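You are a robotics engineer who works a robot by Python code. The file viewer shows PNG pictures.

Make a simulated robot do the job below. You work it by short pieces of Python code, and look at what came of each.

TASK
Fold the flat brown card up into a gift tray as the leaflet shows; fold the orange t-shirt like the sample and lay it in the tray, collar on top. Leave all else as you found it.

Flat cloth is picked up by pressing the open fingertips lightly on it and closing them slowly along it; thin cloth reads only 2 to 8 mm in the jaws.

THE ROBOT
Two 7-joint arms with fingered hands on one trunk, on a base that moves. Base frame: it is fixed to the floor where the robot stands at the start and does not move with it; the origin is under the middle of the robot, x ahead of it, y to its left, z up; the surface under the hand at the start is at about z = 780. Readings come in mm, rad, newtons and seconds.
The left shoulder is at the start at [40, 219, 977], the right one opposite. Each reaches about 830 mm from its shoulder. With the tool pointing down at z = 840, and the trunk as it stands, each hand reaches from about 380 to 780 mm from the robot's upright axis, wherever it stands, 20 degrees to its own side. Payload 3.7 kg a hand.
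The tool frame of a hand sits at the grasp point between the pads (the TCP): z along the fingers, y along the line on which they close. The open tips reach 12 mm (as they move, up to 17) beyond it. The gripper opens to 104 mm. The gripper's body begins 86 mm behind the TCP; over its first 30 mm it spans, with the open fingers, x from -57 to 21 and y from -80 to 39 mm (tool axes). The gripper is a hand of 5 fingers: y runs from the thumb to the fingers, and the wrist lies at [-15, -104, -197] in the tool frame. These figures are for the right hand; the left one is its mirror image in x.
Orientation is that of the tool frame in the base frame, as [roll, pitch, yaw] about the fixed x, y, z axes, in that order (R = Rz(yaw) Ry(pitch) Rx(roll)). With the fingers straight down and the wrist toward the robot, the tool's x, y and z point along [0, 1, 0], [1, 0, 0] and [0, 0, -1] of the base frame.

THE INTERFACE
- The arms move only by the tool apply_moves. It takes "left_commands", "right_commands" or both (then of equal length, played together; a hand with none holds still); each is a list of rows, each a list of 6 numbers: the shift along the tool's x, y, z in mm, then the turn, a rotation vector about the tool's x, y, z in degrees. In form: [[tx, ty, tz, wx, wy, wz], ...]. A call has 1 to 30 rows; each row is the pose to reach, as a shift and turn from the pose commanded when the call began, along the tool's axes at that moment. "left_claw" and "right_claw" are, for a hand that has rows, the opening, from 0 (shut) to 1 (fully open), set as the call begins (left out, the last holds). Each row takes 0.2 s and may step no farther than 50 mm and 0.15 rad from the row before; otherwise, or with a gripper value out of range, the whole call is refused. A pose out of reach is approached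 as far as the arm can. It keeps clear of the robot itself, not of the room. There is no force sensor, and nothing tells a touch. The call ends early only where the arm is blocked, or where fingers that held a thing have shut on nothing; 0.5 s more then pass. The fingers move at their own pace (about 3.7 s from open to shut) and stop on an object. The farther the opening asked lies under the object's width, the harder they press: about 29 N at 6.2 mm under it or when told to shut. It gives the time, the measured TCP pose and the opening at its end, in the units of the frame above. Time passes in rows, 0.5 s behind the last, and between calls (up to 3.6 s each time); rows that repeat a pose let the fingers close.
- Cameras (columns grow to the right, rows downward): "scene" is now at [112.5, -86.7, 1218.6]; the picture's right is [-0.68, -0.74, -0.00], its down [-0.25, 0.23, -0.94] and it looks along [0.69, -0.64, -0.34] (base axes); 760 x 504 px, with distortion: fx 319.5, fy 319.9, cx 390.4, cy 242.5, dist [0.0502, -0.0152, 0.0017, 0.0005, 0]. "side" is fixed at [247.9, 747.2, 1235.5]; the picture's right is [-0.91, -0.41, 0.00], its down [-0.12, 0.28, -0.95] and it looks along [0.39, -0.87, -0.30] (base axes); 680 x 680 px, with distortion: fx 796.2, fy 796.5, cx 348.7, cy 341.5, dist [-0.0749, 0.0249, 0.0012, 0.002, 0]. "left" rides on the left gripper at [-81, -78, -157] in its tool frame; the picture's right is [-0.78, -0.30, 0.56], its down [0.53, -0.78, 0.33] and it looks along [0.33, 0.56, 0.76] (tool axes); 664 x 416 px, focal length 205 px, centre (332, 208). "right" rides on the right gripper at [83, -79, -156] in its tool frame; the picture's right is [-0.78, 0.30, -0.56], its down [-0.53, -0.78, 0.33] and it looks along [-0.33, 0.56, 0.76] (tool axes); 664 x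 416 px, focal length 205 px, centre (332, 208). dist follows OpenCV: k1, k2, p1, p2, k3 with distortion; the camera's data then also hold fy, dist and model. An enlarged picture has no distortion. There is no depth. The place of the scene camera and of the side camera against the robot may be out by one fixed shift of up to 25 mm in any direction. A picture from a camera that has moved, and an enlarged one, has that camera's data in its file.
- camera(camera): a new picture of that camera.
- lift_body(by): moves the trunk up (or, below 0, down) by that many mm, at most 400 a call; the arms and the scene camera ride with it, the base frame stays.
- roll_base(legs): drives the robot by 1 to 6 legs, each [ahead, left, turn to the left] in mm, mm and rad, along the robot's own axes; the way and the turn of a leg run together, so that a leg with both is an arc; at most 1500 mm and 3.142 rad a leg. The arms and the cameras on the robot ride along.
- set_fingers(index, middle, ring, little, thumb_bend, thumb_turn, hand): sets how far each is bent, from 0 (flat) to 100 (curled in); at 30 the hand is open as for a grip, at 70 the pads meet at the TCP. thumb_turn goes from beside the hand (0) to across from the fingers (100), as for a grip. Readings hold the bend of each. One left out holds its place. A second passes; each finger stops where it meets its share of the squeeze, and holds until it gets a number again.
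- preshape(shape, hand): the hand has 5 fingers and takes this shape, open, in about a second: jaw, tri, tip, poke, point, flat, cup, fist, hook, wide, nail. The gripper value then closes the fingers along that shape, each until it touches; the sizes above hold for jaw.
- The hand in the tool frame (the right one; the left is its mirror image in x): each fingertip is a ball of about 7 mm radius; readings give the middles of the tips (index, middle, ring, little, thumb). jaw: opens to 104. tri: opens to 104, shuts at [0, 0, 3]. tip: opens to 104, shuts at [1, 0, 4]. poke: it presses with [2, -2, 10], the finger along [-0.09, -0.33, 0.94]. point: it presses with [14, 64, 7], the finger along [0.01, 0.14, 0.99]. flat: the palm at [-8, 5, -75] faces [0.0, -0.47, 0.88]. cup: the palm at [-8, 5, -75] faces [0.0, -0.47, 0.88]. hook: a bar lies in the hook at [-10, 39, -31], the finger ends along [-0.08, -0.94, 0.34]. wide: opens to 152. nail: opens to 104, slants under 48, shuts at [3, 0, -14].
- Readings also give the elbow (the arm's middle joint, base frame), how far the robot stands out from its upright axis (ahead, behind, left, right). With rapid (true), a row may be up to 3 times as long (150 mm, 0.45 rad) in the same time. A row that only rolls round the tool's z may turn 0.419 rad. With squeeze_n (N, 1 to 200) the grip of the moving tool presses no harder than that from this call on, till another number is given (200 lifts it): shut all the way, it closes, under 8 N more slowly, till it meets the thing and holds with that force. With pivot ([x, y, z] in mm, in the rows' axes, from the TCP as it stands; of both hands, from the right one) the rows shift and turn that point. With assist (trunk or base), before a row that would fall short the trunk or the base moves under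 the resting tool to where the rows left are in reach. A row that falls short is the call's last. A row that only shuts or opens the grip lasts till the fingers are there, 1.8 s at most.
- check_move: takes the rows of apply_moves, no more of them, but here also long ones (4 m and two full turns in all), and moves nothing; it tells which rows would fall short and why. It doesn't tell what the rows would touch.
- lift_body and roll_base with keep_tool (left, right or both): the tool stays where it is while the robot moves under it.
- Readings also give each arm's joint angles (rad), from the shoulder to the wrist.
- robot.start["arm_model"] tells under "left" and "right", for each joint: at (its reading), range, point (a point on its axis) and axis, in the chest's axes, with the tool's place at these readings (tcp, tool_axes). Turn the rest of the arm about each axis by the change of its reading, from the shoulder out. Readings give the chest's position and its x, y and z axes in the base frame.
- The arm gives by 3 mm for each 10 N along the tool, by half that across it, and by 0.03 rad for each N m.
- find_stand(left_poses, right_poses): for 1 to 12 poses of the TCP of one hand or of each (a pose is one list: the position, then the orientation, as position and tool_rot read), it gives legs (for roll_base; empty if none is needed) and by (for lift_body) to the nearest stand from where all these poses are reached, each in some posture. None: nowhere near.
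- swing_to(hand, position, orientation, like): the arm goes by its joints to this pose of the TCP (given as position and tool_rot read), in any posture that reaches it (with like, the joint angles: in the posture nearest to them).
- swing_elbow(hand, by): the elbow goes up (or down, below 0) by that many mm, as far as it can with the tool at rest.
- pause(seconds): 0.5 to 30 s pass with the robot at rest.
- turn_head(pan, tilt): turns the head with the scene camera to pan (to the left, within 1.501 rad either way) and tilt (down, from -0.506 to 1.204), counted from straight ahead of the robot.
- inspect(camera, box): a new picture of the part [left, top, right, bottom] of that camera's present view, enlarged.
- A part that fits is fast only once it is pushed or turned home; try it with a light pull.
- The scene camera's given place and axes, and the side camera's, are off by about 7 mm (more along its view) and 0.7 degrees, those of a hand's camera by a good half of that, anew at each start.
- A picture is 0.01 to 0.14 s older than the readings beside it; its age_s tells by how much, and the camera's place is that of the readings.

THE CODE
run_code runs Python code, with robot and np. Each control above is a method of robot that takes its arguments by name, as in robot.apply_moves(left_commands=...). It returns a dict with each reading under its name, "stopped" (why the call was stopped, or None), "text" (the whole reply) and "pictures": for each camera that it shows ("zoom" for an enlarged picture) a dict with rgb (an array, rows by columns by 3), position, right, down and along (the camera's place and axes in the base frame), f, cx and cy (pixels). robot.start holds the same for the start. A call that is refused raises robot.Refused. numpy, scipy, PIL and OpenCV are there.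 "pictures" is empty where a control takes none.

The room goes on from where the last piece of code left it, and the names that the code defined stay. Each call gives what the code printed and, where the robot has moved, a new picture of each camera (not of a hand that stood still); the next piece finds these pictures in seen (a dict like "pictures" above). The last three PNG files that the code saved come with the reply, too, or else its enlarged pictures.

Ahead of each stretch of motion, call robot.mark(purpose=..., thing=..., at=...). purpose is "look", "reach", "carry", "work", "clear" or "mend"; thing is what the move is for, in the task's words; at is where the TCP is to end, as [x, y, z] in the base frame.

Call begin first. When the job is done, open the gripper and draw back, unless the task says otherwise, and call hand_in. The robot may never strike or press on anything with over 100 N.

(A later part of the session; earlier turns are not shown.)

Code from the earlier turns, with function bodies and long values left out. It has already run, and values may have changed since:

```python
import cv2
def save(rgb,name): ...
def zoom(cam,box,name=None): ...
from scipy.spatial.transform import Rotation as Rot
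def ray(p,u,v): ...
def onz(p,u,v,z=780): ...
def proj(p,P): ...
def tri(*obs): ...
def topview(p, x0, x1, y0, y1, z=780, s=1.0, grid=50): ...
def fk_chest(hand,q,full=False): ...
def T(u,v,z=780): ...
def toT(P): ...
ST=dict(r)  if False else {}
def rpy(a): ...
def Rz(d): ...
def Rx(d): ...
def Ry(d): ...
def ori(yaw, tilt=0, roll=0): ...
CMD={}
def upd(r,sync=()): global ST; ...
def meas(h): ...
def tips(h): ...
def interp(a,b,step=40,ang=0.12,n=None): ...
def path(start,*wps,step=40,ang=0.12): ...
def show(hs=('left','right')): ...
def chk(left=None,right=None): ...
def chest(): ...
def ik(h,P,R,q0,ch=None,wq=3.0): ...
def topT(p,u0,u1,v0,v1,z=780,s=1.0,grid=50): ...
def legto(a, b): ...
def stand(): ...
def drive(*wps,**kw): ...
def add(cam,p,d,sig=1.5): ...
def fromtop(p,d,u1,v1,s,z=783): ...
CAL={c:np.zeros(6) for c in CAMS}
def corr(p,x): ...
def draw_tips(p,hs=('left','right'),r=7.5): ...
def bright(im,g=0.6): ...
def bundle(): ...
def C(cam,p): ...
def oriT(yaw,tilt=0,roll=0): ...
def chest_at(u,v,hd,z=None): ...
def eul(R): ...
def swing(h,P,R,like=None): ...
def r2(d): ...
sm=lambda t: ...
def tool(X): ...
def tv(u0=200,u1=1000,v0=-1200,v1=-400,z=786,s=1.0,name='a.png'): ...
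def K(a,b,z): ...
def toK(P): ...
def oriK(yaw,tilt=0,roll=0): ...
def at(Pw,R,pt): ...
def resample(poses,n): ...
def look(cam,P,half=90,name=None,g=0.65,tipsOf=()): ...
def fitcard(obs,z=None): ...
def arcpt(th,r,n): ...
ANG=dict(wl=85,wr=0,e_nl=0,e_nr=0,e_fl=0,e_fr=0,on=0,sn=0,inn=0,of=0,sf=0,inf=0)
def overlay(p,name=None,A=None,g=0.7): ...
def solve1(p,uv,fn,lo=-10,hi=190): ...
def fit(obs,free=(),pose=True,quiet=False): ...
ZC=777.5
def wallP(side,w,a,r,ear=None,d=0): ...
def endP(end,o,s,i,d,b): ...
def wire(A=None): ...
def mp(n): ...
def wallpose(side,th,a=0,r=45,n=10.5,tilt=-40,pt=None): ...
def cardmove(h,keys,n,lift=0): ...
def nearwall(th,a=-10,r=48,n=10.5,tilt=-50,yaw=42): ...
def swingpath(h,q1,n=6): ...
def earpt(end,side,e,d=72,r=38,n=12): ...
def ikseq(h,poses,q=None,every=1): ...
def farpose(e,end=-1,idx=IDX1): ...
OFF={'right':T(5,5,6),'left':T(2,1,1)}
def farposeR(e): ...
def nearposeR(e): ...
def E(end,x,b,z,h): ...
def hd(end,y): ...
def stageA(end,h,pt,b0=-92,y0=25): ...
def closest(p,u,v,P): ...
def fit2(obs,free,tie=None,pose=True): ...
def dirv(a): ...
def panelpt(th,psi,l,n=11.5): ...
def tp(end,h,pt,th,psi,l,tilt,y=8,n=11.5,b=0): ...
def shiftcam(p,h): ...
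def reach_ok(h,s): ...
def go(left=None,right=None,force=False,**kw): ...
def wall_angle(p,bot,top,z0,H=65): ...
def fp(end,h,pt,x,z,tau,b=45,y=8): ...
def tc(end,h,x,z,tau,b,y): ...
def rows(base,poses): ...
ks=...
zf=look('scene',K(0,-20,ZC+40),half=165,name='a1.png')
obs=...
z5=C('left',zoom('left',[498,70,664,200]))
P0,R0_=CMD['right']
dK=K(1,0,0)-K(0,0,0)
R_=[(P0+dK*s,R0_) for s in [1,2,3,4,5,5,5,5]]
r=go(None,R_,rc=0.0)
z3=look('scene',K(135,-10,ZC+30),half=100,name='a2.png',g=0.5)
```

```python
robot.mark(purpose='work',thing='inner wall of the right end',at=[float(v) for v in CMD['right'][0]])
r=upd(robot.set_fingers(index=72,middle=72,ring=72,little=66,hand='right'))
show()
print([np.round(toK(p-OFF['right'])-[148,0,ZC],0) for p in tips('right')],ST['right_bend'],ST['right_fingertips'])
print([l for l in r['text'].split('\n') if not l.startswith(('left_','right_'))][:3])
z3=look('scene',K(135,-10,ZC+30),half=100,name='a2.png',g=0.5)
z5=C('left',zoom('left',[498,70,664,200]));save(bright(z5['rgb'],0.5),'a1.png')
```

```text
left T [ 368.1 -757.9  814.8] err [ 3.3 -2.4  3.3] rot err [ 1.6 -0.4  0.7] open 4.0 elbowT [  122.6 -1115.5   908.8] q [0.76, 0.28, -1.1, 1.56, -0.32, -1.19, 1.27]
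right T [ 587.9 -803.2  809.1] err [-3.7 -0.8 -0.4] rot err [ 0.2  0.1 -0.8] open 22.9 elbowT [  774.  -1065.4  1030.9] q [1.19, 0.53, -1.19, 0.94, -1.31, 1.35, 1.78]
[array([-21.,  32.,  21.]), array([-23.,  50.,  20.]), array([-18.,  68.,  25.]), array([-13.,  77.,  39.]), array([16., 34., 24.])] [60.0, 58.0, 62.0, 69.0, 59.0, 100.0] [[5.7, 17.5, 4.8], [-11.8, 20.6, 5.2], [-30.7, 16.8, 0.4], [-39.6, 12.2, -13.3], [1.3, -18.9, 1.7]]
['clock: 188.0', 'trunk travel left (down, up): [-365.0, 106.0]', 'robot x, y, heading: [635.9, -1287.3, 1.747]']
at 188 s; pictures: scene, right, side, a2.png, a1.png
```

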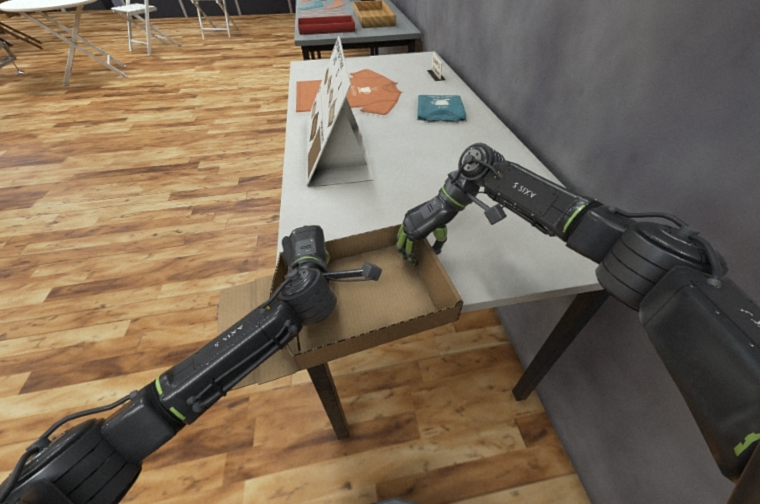

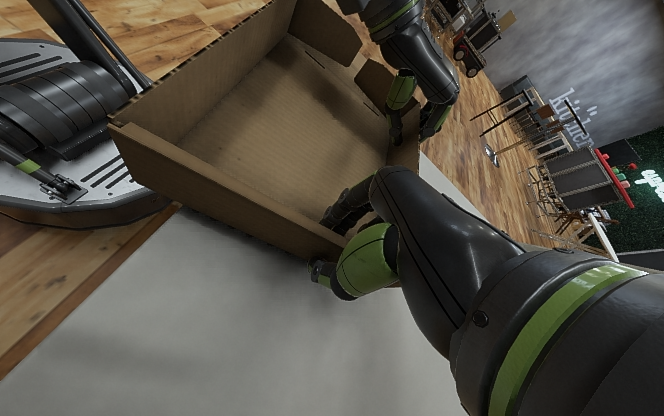

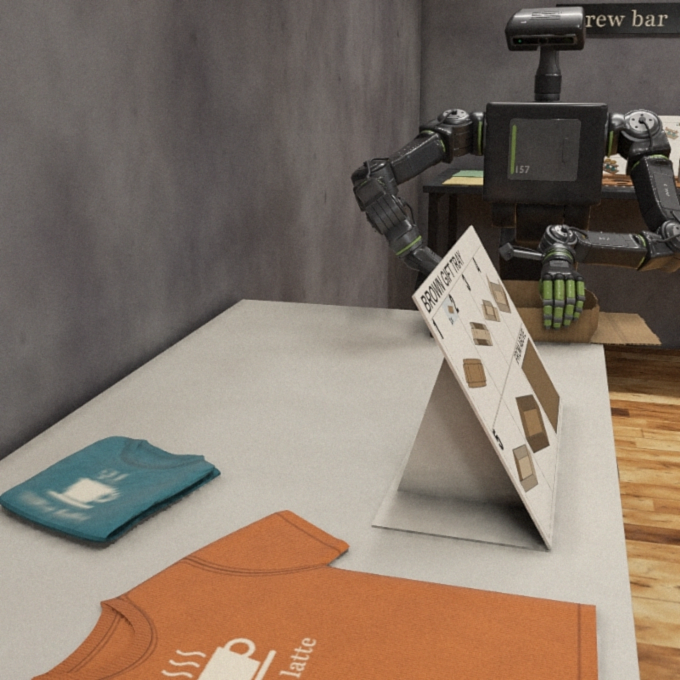

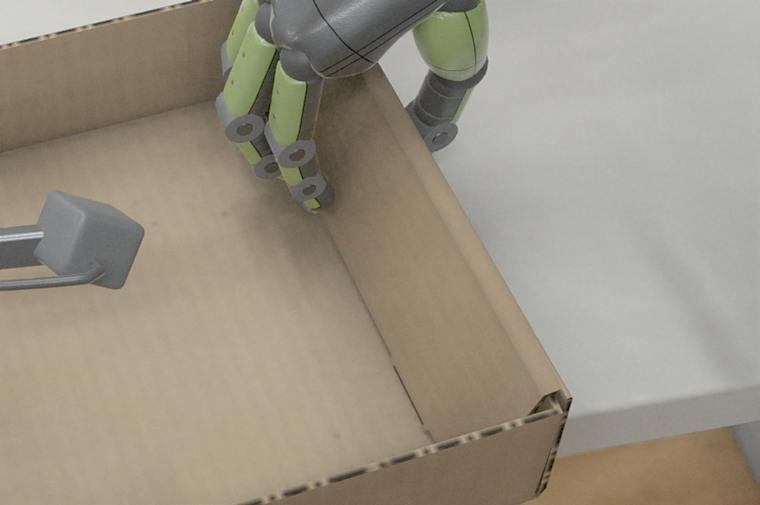

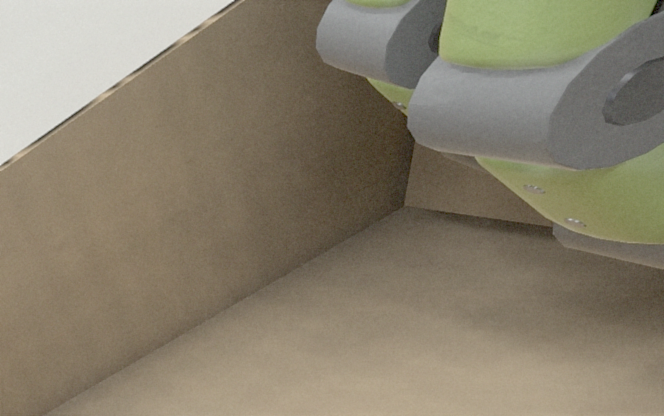

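```python
zf=look('scene',K(0,-20,ZC+40),half=165,name='a1.png')
z3=look('scene',K(135,-70,ZC+30),half=60,name='a2.png',g=0.5)
z4=look('right',K(155,30,ZC+25),half=50,name='a3.png',g=0.5)
```

```text
at 188 s; pictures: a1.png, a2.png, a3.png
```

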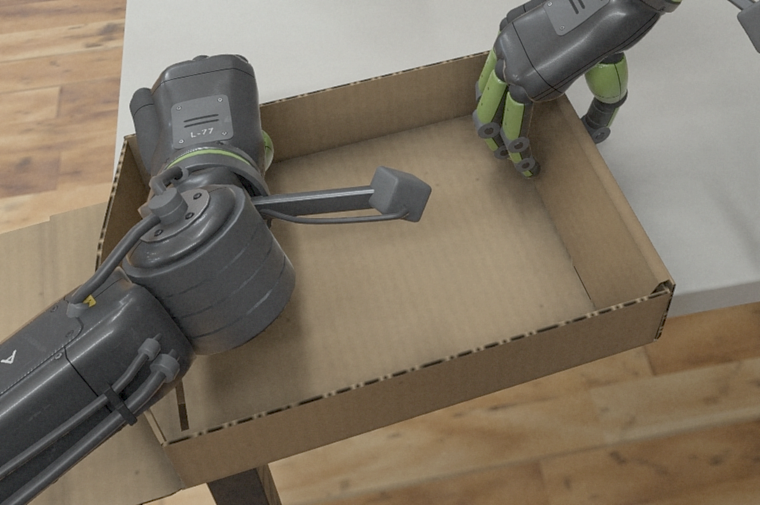

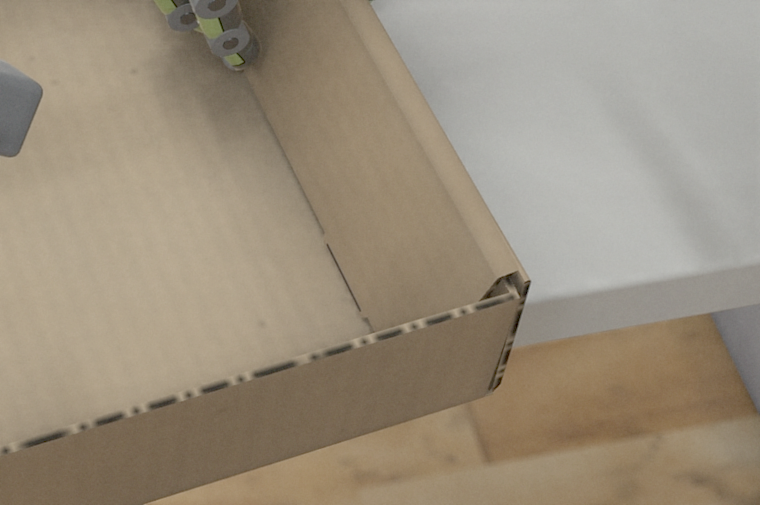

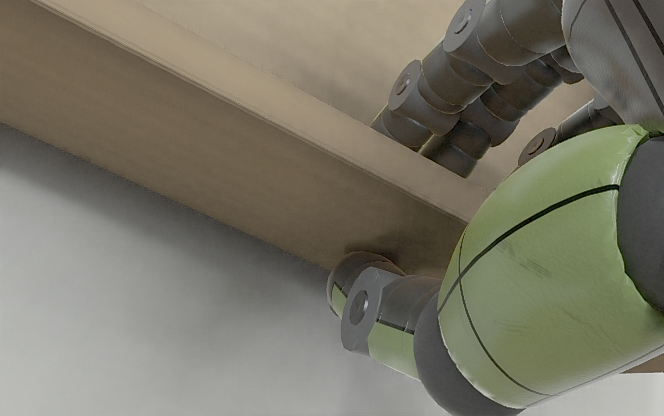

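```python
obs=[(zf,'WC_nr',163,447),(zf,'BC_nr',183,491),(zf,'WC_fr',669,291),(zf,'BC_fr',655,342),(zf,'WC_nl',125,137),(z3,'TB_fr',343,280),(z3,'OC_fr',528,283),(z3,'WC_fr',519,294),(z3,'BC_fr',491,393)]
fit2(obs,['wl','wr','of','sf'],{'inf':'sf'})
ANG['e_fr']=90;ANG['e_fl']=90
overlay(z3,'a1.png',g=0.5)
print([np.round(toK(p-OFF['right'])-[148,0,ZC],0) for p in tips('right')])
print(toK(mp('TB_fr'))-[148,0,ZC])
```

```text
card [ 448.4 -862. ] 7.2 {'wl': 90.1, 'wr': 85.9, 'of': 87.2, 'sf': 81.1} res [1.2 2.4 1.4 1.8 0.9 1.2 1.6 0.8 3. ]
[array([-25.,  30.,  21.]), array([-27.,  48.,  20.]), array([-22.,  66.,  25.]), array([-16.,  75.,  39.]), array([12., 32., 24.])]
[-26.6 -60.    6. ]
at 188 s; pictures: a1.png
```

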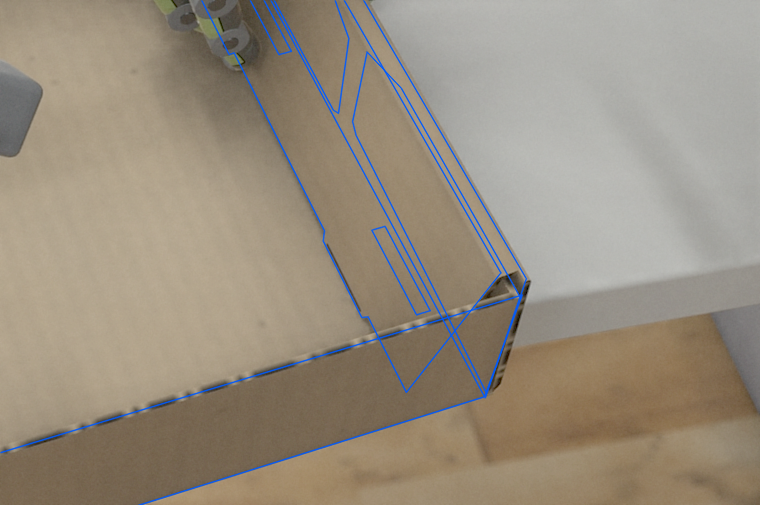

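```python
r=upd(robot.set_fingers(index=73,middle=73,ring=73,little=72,thumb_bend=67,hand='right'))
show()
print([np.round(toK(p-OFF['right'])-[148,0,ZC],0) for p in tips('right')],ST['right_bend'],ST['right_fingertips'])
print([l for l in r['text'].split('\n') if not l.startswith(('left_','right_'))][:3])
z3=look('scene',K(135,-10,ZC+30),half=100,name='a2.png',g=0.5)
z5=C('left',zoom('left',[498,70,664,200]));save(bright(z5['rgb'],0.5),'a1.png')
```

```text
left T [ 369.1 -758.2  814.2] err [ 4.4 -2.7  2.7] rot err [ 1.8 -0.6  0.7] open 3.8 elbowT [  122.6 -1115.5   908.8] q [0.76, 0.27, -1.1, 1.55, -0.32, -1.18, 1.27]
right T [ 585.2 -803.1  811.5] err [-6.4 -0.7  2. ] rot err [ 0.1 -0.  -1.5] open 19.3 elbowT [  773.  -1064.2  1031.9] q [1.2, 0.53, -1.19, 0.93, -1.31, 1.35, 1.78]
[array([-20.,  30.,  25.]), array([-20.,  46.,  25.]), array([-18.,  63.,  29.]), array([-12.,  75.,  41.]), array([14., 34., 22.])] [69.0, 69.0, 69.0, 72.0, 70.0, 100.0] [[5.8, 10.0, 3.1], [-10.8, 11.2, 2.5], [-27.8, 9.7, -1.1], [-40.4, 4.8, -13.5], [-0.5, -23.8, 6.0]]
['clock: 188.9', 'trunk travel left (down, up): [-365.0, 106.0]', 'robot x, y, heading: [635.9, -1287.3, 1.747]']
at 189 s; pictures: scene, right, side, a2.png, a1.png
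```

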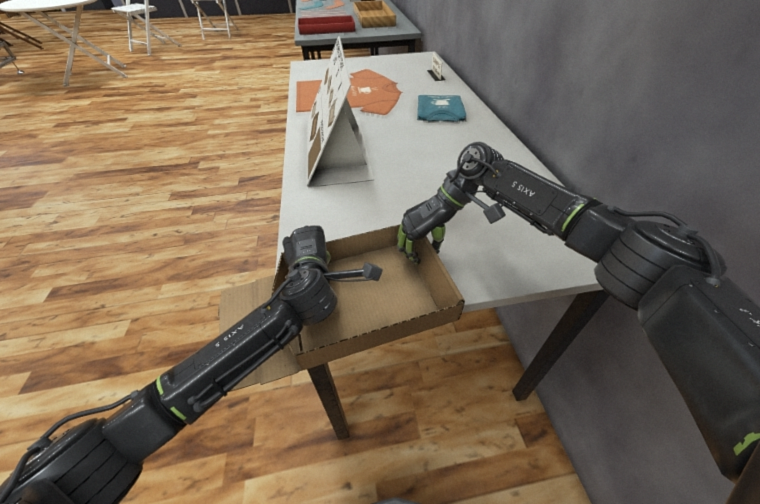

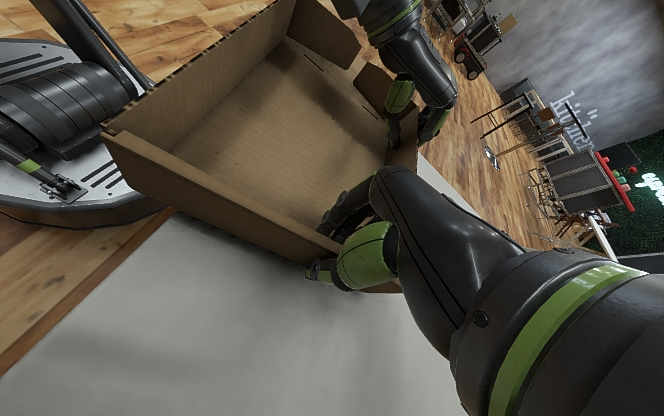

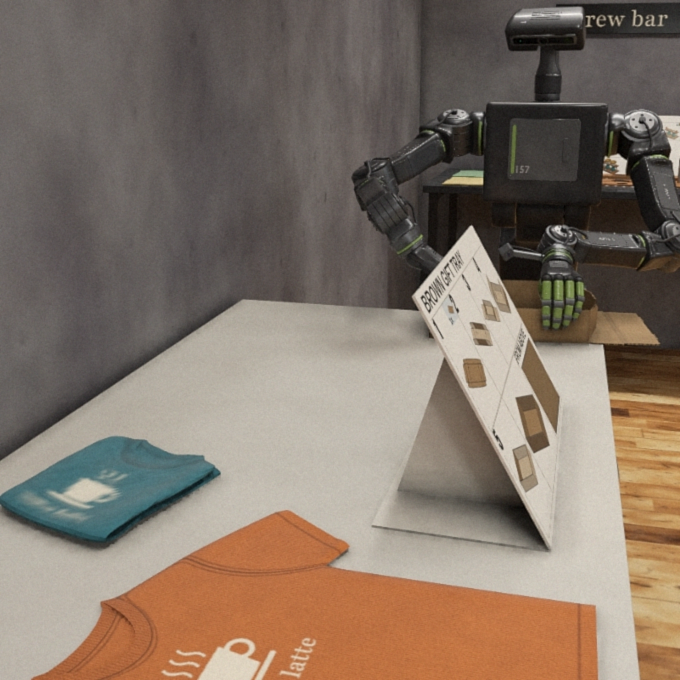

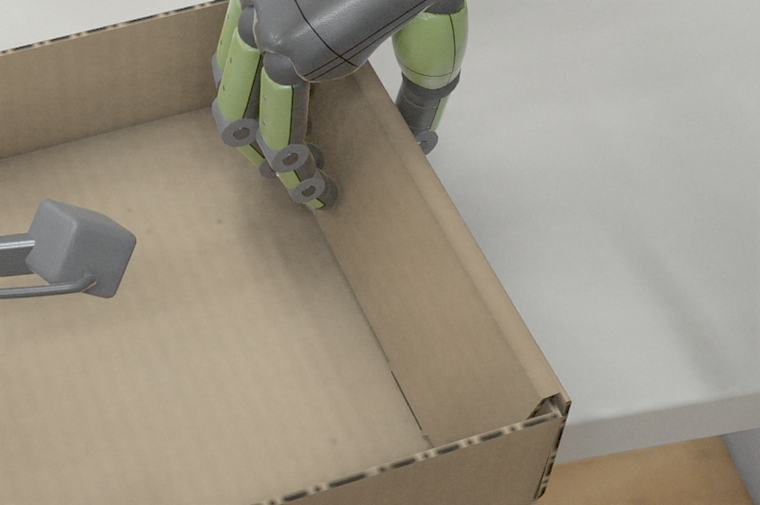

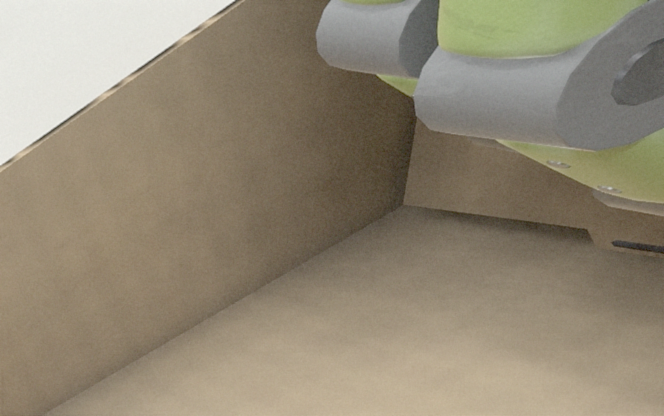

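```python
z4=look('right',K(155,30,ZC+25),half=50,name='a3.png',g=0.5)
z5=C('left',zoom('left',[554,100,664,169]));save(bright(z5['rgb'],0.5),'a1.png')
z3=look('scene',K(130,-60,ZC+10),half=30,name='a2.png',g=0.5)
```

```text
at 189 s; pictures: a3.png, a1.png, a2.png
```

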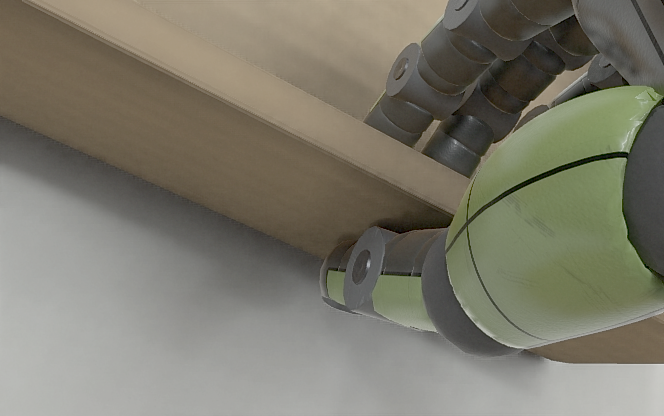

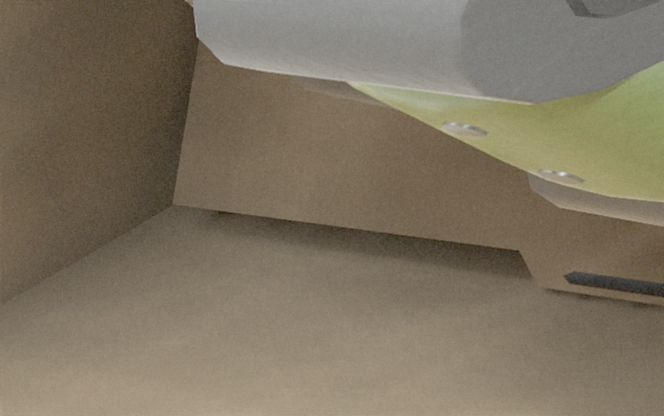

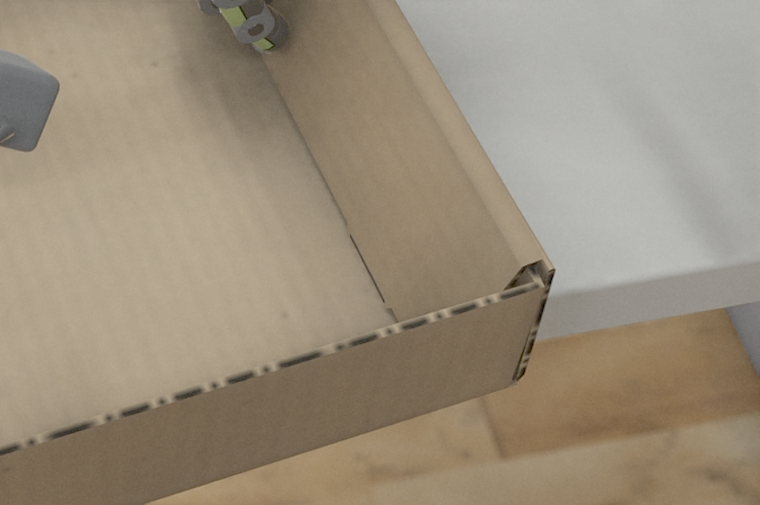

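```python
P0,R0_=CMD['right']
dK=K(1,0,0)-K(0,0,0)
pt=np.array([0,-20,5.]);Pw=P0+R0_@pt
R_=[at(Pw-dK*s,R0_@Rx(-t),pt) for s,t in [(2,2),(3.5,4),(5,6),(6,8),(6,10),(6,12),(6,12)]]
robot.mark(purpose='work',thing='inner wall of the right end',at=[float(v) for v in R_[-1][0]])
r=go(None,R_)
show(['left'])
print([np.round(toK(p-OFF['right'])-[148,0,ZC],0) for p in tips('right')],ST['right_bend'],ST['right_fingertips'])
z5=C('left',zoom('left',[554,100,664,169]));save(bright(z5['rgb'],0.5),'a1.png')
z3=look('scene',K(130,-60,ZC+10),half=30,name='a2.png',g=0.5)
```

```text
right T [ 584.2 -803.5  814.3] err [-2.9 -0.4  0.8] rot err [ 0.4  0.2 -1.1] open 18.5 elbowT [  775.  -1070.7  1018.2] q [1.14, 0.53, -1.09, 0.84, -1.16, 1.39, 1.64]
left T [ 367.4 -758.2  813.8] err [ 2.6 -2.7  2.3] rot err [ 1.8 -0.5  0.6] open 4.0 elbowT [  121.6 -1115.3   909.1] q [0.76, 0.28, -1.1, 1.55, -0.32, -1.18, 1.27]
[array([-20.,  29.,  30.]), array([-18.,  46.,  32.]), array([-17.,  62.,  34.]), array([-12.,  76.,  46.]), array([11., 33., 20.])] [70.0, 70.0, 70.0, 71.0, 70.0, 100.0] [[6.1, 7.9, 2.9], [-11.0, 7.9, 0.9], [-27.4, 9.1, -1.7], [-41.1, 7.3, -13.6], [-0.5, -23.8, 6.0]]
at 191 s; pictures: scene, right, side, a1.png, a2.png
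```

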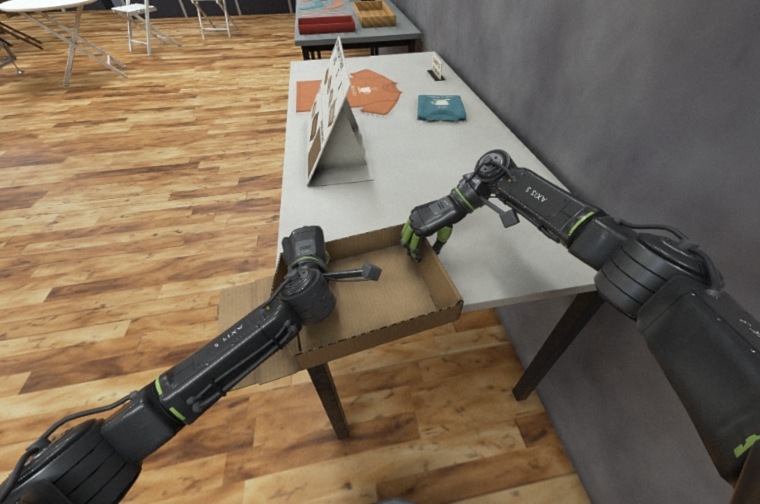

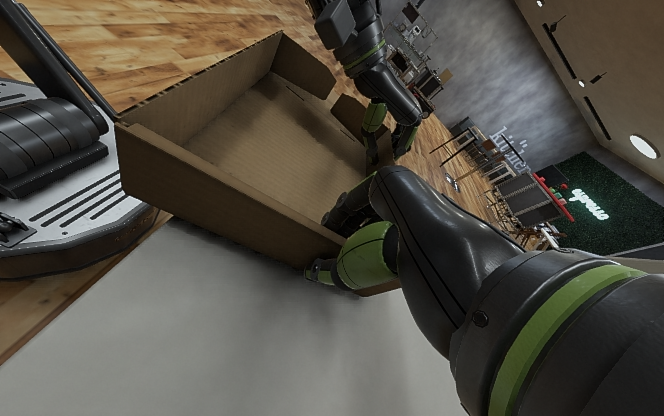

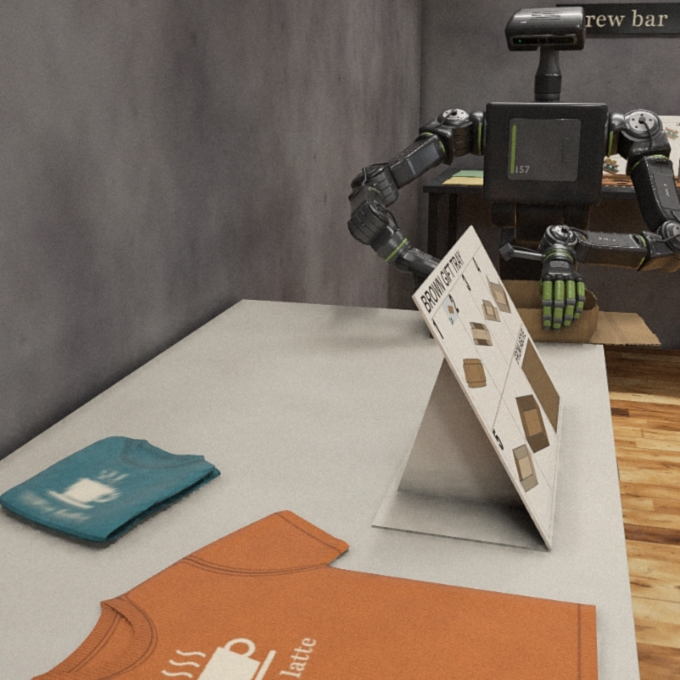

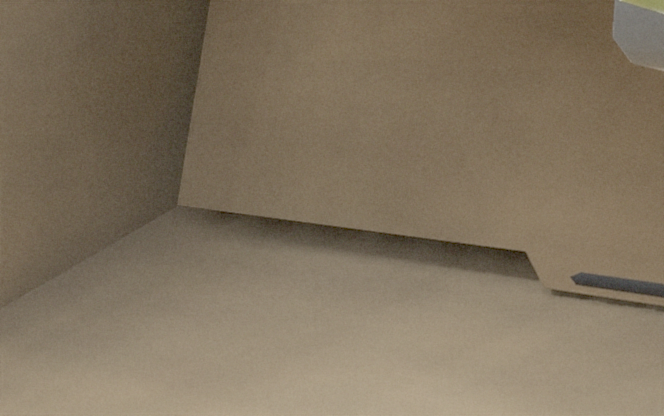

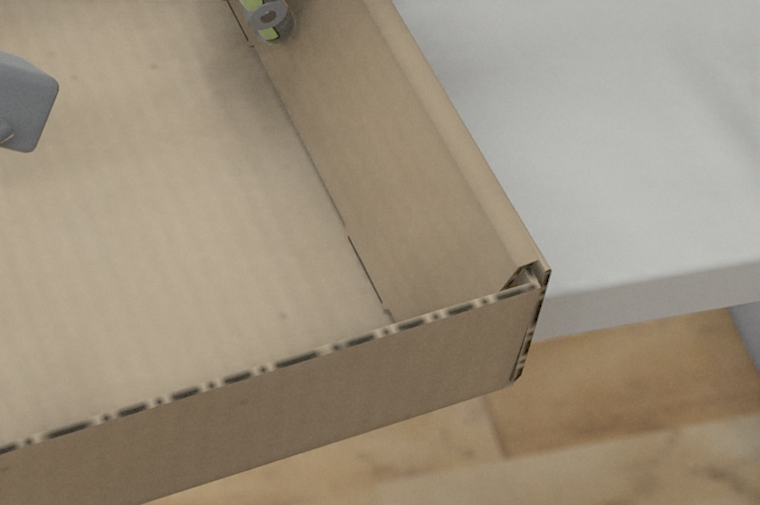

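```python
z4=look('right',K(145,-110,ZC+55),half=22,name='a1.png',g=0.5)
p=C('scene',robot.camera(camera='scene')['pictures']['scene']);u,v=proj(p,K(143,-108,ZC+55))[0]
z3=C('scene',zoom('scene',[int(u-24),int(v-16),int(u+24),int(v+16)]));save(bright(z3['rgb'],0.5),'a2.png')
z6=look('right',K(145,-60,ZC+35),half=70,name='a3.png',g=0.45)
print(toK(z4['position'])-[148,0,ZC],z4['f'],z3['f'],z5['f'])
```

```text
[ 93.5 -44.2 176.3] 1220.7 5054.6 1238.4
at 191 s; pictures: a1.png, a2.png, a3.png
```

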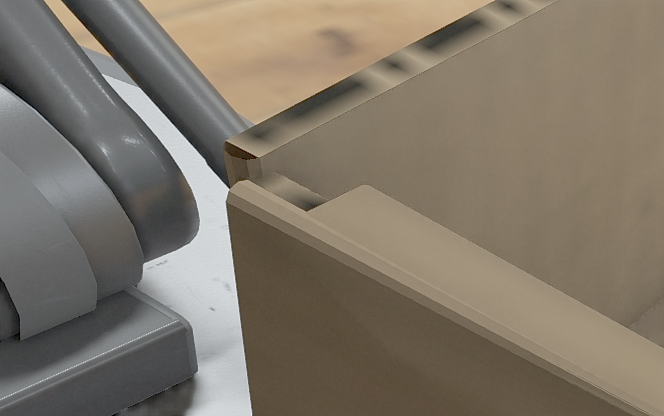

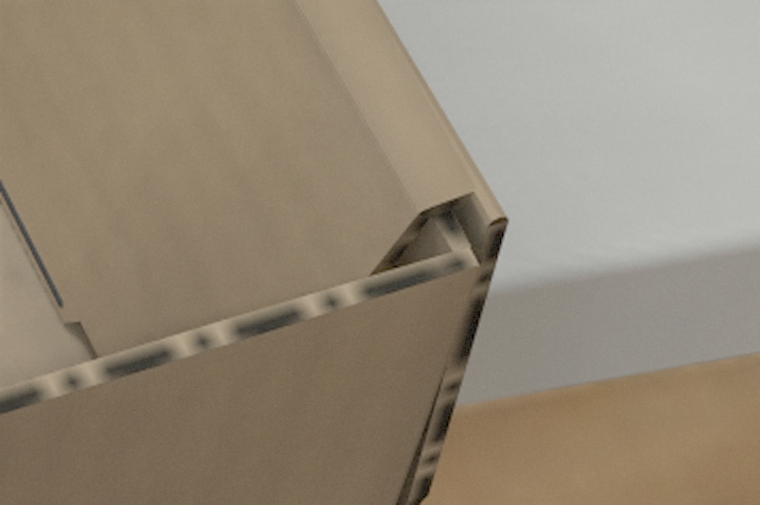

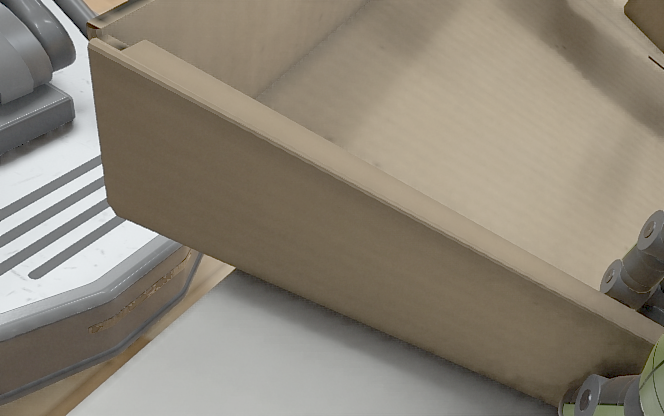

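```python
def ray(p,u,v):
    d=p['along']+p['right']*(u-p['cx'])/p['f']+p['down']*(v-p['cy'])/p['f'];return p['position'],d/np.linalg.norm(d)
def onb(p,u,v,b):
    o,d=ray(p,u,v);k0=toK(o);k1=toK(o+d);t=(b-k0[1])/(k1[1]-k0[1]);return np.round(k0+t*(k1-k0)-[148,0,ZC],1)
zf=look('scene',K(0,-20,ZC+40),half=165,name='a1.png')
print('right cam strip',onb(z4,307,212,-107.5),onb(z4,365,186,-107.5),'outer top',onb(z4,232,190,-113.5),'wall top',onb(z4,240,150,-117))
print('scene strip',onb(z3,473,194,-107.5),onb(z3,420,213,-107.5),'panel edge',onb(z3,372,275,-107.5),'outer top',onb(z3,503,222,-113.5),'wall top',onb(z3,470,258,-117),'tab',onb(z3,64,322,-76),onb(z3,80,322,-76))
print('left cam',onb(z5,178,205,107.5),onb(z5,525,252,76),onb(z5,543,287,74),'edge up',onb(z5,210,0,107.5),'wall base',toK(onz(z5,10,298,ZC+1.5))-[148,0,ZC] if True else 0)
```

```text
right cam strip [   3.7 -107.5   61.4] [  -3.2 -107.5   60.3] outer top [   3.3 -113.5   58.6] wall top [  -2.5 -117.    56.9]
scene strip [   5.3 -107.5   62.7] [  -1.3 -107.5   62. ] panel edge [  -5.8 -107.5   51.5] outer top [   5.5 -113.5   65.4] wall top [  -0.6 -117.    66. ] tab [-25.6 -76.    5.5] [-23.3 -76.    4.4]
left cam [-18.5 107.5   7.2] [-20.9  76.    9.3] [-21.9  74.    6.6] edge up [-12.2 107.5  28.6] wall base [-30.4 115.1   1.5]
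at 191 s; pictures: a1.png
```

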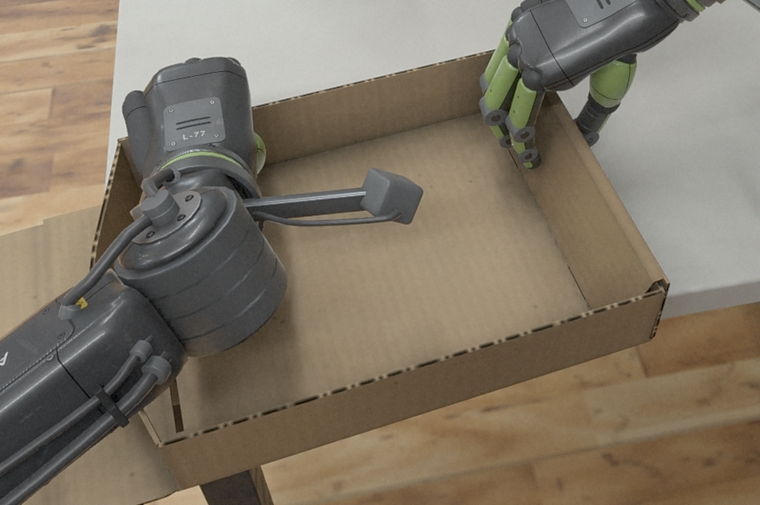

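```python
obs=[(zf,'WC_nr',160,447),(zf,'BC_nr',179,491),(zf,'WC_fr',663,290),(zf,'BC_fr',648,341),(zf,'WC_nl',119,139)]
fit2(obs,['wl','wr'])
print(CAL)
print([np.round(toK(p-OFF['right'])-[148,0,ZC],0) for p in tips('right')])
z3=look('scene',K(125,45,ZC+25),half=45,name='a2.png',g=0.5)
im=bright(z3['rgb'],0.5).copy()
for p in tips('right')[:3]:
    u,v=proj(z3,p-OFF['right'])[0];rr=7*z3['f']/np.linalg.norm(p-z3['position']);cv2.circle(im,(int(u),int(v)),int(rr),(255,0,0),1)
save(im,'a2.png')
z5=C('left',zoom('left',[500,20,664,170]));im=bright(z5['rgb'],0.5).copy()
for p in tips('right')[:4]:
    u,v=proj(z5,p-OFF['right']+OFF['left'])[0];rr=7*z5['f']/np.linalg.norm(p-z5['position']);cv2.circle(im,(int(u),int(v)),int(rr),(255,0,0),1)
save(im,'a1.png')
```

```text
card [ 449.1 -860.1] 7.5 {'wl': 91.8, 'wr': 84.7} res [1.1 1.9 1.5 0.9 1.3]
{'scene': array([-6.4, -4.5, -8.5,  0.2, -0.1,  0.4]), 'side': array([ -0.4, -11.2,   2. ,  -0.3,   0. ,   0.3]), 'left': array([-0. , -0.5,  0.2,  0. ,  0.3, -0.3]), 'right': array([ 6.2, -1.1,  1.5, -0.6, -0. , -0.1])}
[array([-20.,  27.,  30.]), array([-19.,  44.,  32.]), array([-18.,  60.,  34.]), array([-13.,  73.,  46.]), array([11., 31., 20.])]
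at 191 s; pictures: a2.png, a1.png
```

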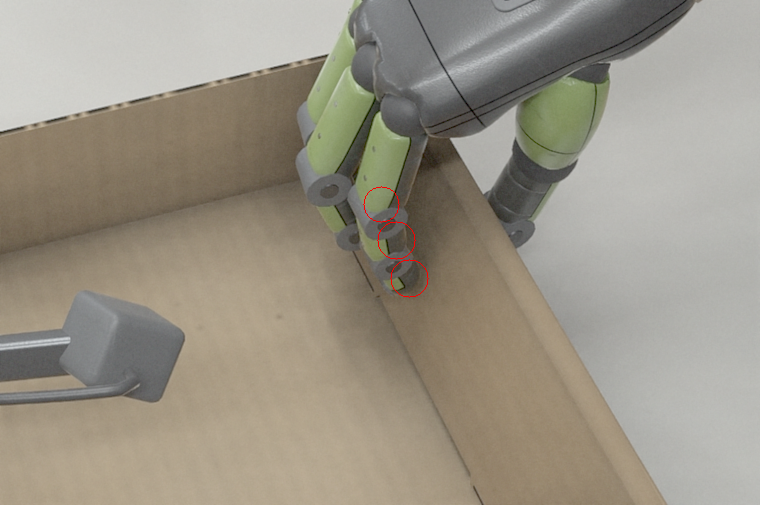

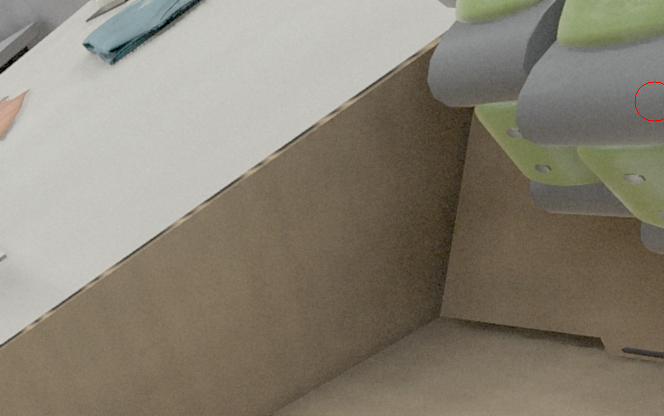

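```python
R_=[]
n=13
for i in range(1,n+1):
    y=min(32,7.9+14*max(0,0.2*i-0.3));f=np.clip((i-3)/(n-4),0,1)
    z=30+(13.5-30)*f;x=-20.5+(-28.5+20.5)*f;tau=12+(5-12)*f
    R_.append(at(E(1,x,28,z,'right'),oriK(hd(1,3),-tau),np.array([6,y,3.5])))
PL,RL=CMD['left']
L_=interp((PL,RL),(PL,RL@Rx(4)),n=6)
robot.mark(purpose='work',thing='inner wall of the right end',at=[float(v) for v in R_[-1][0]])
r=go(L_,R_,rc=0.48)
print([np.round(toK(p-OFF['right'])-[148,0,ZC],0) for p in tips('right')],ST['right_bend'],ST['right_fingertips'])
z5=C('left',zoom('left',[554,90,664,170]));save(bright(z5['rgb'],0.5),'a1.png')
z3=look('scene',K(130,-20,ZC+20),half=90,name='a2.png',g=0.5)
```

```text
left T [ 364.4 -757.   813.3] err [-0.4 -1.5  1.8] rot err [ 1.1 -0.2  0.3] open 3.8 elbowT [  123.4 -1110.6   912.9] q [0.77, 0.27, -1.08, 1.54, -0.24, -1.21, 1.22]
right T [ 598.4 -801.   798.7] err [-1.2  0.2  1. ] rot err [-0.4  0.1 -0.2] open 50.0 elbowT [  767.6 -1065.4  1023.1] q [1.16, 0.51, -1.14, 0.8, -1.23, 1.4, 1.62]
[array([-30.,  28.,  15.]), array([-28.,  44.,  15.]), array([-29.,  62.,  18.]), array([-28.,  76.,  30.]), array([34., 31.,  9.])] [51.0, 51.0, 51.0, 51.0, 51.0, 100.0] [[6.0, 32.0, 3.7], [-10.0, 31.5, 3.6], [-28.2, 33.4, 0.4], [-42.0, 34.4, -12.0], [-0.3, -32.0, 3.1]]
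at 194 s; pictures: scene, right, left, side, a1.png, a2.png
```

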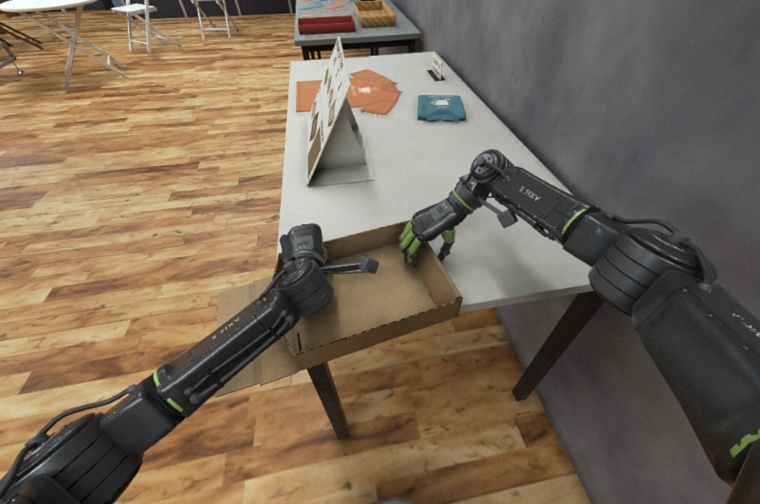

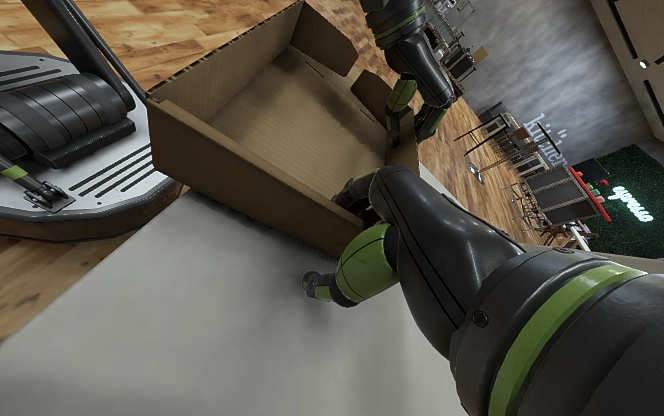

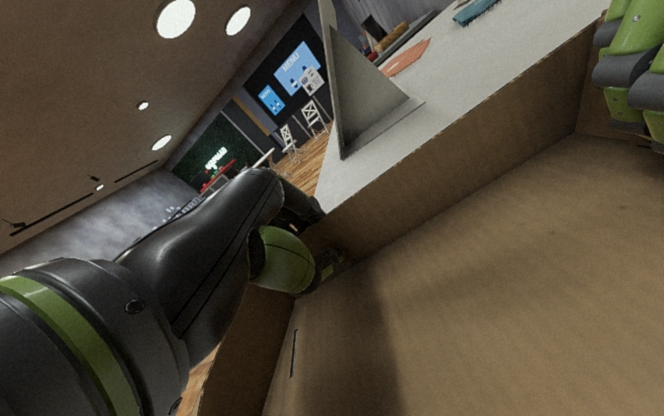

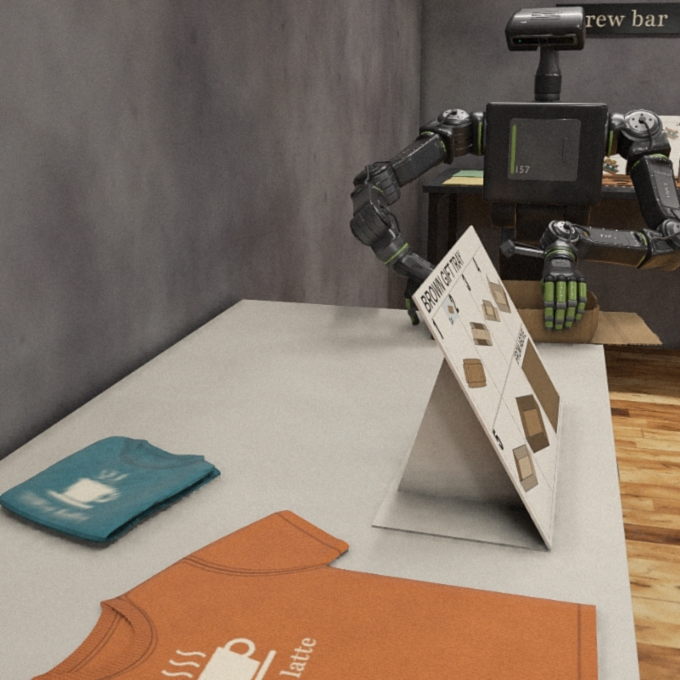

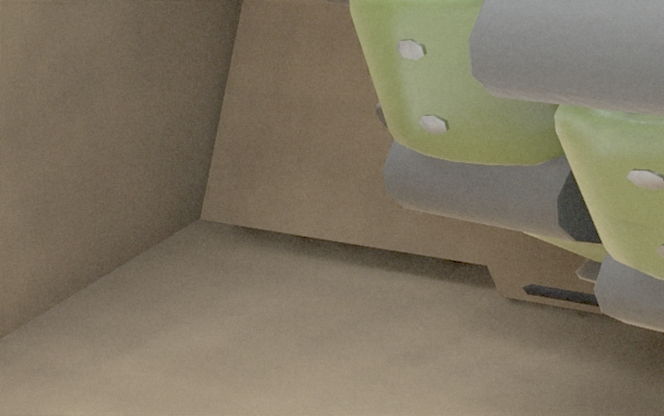

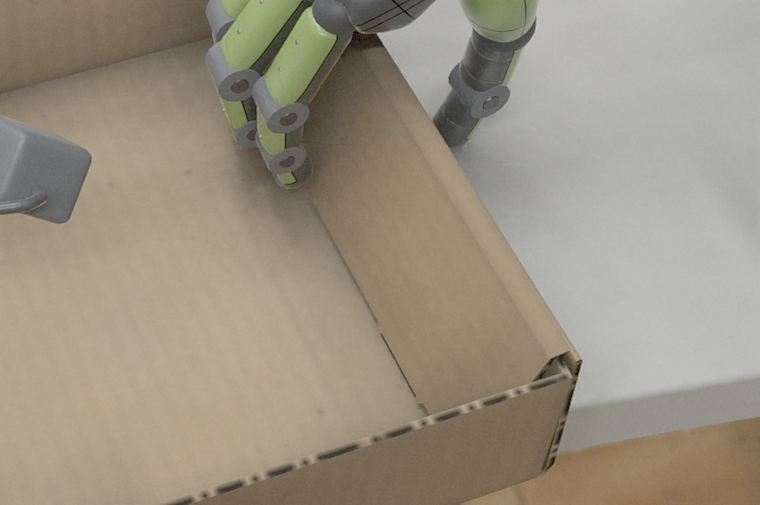

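```python
r=upd(robot.set_fingers(index=62,middle=62,ring=61,thumb_bend=72,hand='right'))
show()
print([np.round(toK(p-OFF['right'])-[148,0,ZC],0) for p in tips('right')],ST['right_bend'],ST['right_fingertips'])
z5=C('left',zoom('left',[554,90,664,170]));save(bright(z5['rgb'],0.5),'a1.png')
z3=look('scene',K(130,-20,ZC+20),half=90,name='a2.png',g=0.5)
```

```text
left T [ 365.5 -757.1  813.6] err [ 0.7 -1.6  2.1] rot err [ 1.2 -0.2  0.3] open 3.8 elbowT [  124.3 -1110.7   913. ] q [0.78, 0.27, -1.08, 1.54, -0.24, -1.21, 1.22]
right T [ 597.  -801.   801.1] err [-2.6  0.3  3.4] rot err [-0.6 -0.1 -0.7] open 20.6 elbowT [  766.8 -1064.1  1024. ] q [1.17, 0.51, -1.14, 0.79, -1.23, 1.4, 1.61]
[array([-24.,  27.,  14.]), array([-25.,  45.,  14.]), array([-23.,  65.,  18.]), array([-30.,  77.,  33.]), array([11., 32., 13.])] [54.0, 54.0, 55.0, 51.0, 73.0, 100.0] [[6.9, 25.1, 6.0], [-11.2, 26.2, 6.1], [-30.7, 26.1, 2.1], [-42.7, 34.6, -12.1], [0.6, -10.2, 3.7]]
at 195 s; pictures: scene, right, side, a1.png, a2.png
```

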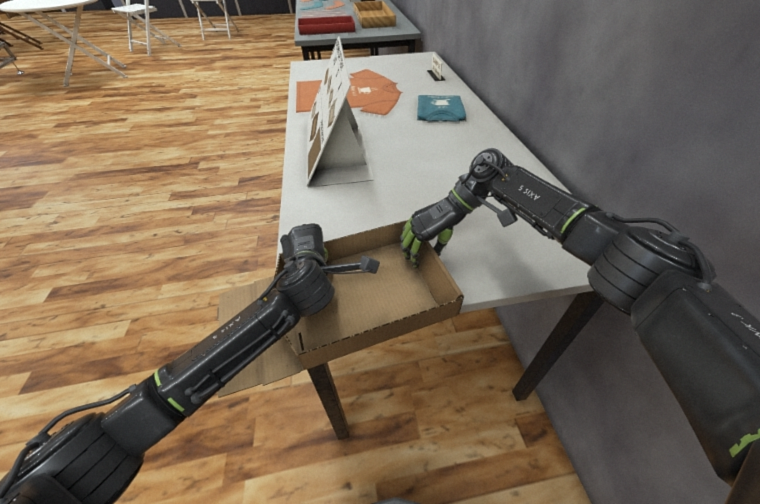

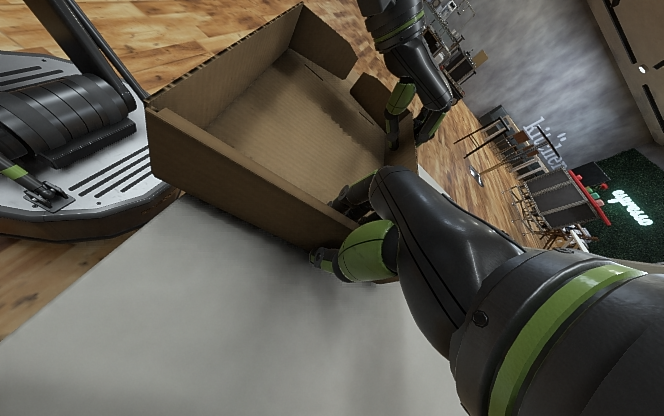

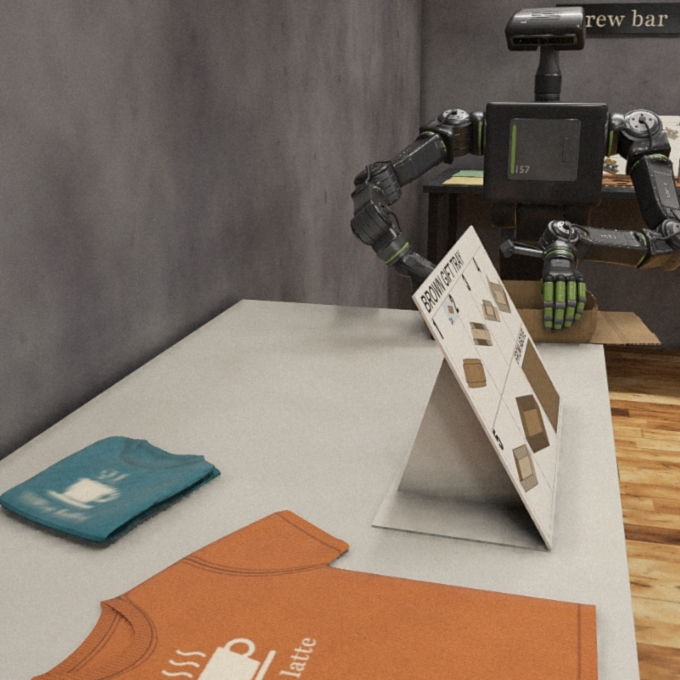

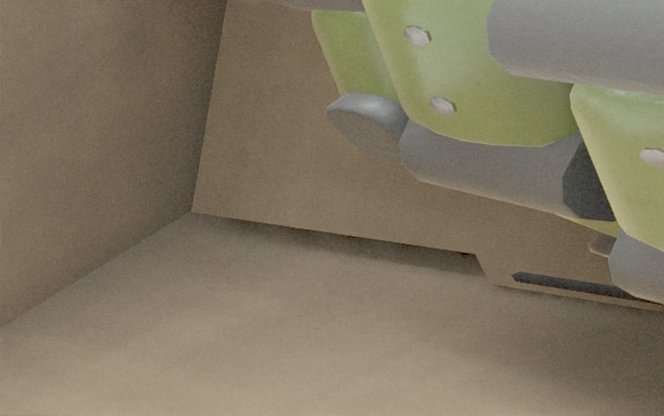

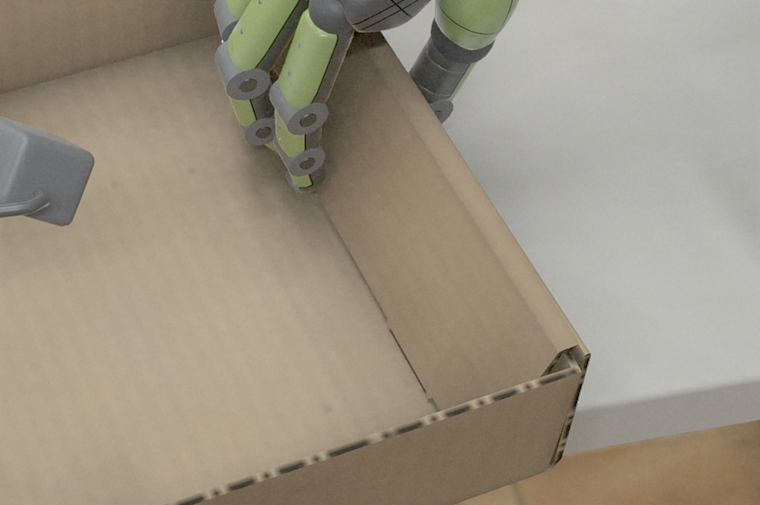

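```python
P0,R0_=CMD['right']
dK=K(1,0,0)-K(0,0,0)
pt=np.array([0,-9,4.]);Pw=P0+R0_@pt
R_=[at(Pw+dK*s+[0,0,dz],R0_@Rx(-t),pt) for s,dz,t in [(0.3,1,2),(0.6,2,4),(1,2,6),(1.5,2,8),(2,2,10),(2.5,2,12),(3,2,14),(3,2,14),(3,2,14)]]
robot.mark(purpose='work',thing='inner wall of the right end',at=[float(v) for v in R_[-1][0]])
r=go(None,R_)
show(['left'])
print([np.round(toK(p-OFF['right'])-[148,0,ZC],0) for p in tips('right')],ST['right_bend'],ST['right_fingertips'])
print([l for l in r['text'].split('\n') if not l.startswith(('left_','right_'))][:3])
z5=C('left',zoom('left',[554,90,664,170]));save(bright(z5['rgb'],0.5),'a1.png')
z3=look('scene',K(130,-20,ZC+20),half=90,name='a2.png',g=0.5)
```

```text
right T [ 600.2 -800.4  801. ] err [-3.7  0.4 -0.6] rot err [-0.1 -0.2 -0.3] open 16.4 elbowT [  755.7 -1063.4  1012. ] q [1.13, 0.46, -1.03, 0.57, -1.08, 1.51, 1.41]
left T [ 366.8 -757.2  814.4] err [ 2.  -1.7  2.9] rot err [ 1.1 -0.3  0.4] open 3.8 elbowT [  124.3 -1110.7   913. ] q [0.78, 0.27, -1.08, 1.55, -0.24, -1.21, 1.22]
[array([-14.,  27.,  19.]), array([-14.,  46.,  19.]), array([-13.,  62.,  24.]), array([-22.,  77.,  40.]), array([14., 37., 14.])] [60.0, 60.0, 59.0, 51.0, 64.0, 100.0] [[6.8, 18.0, 4.7], [-11.9, 19.1, 4.7], [-28.4, 20.5, 0.7], [-42.7, 34.6, -12.1], [-4.4, -9.8, 0.4]]
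['clock: 197.2', "right joints allow a turn about the tool's z of: [1.047, 0.0]", 'trunk travel left (down, up): [-365.0, 106.0]']
at 197 s; pictures: scene, right, side, a1.png, a2.png
```

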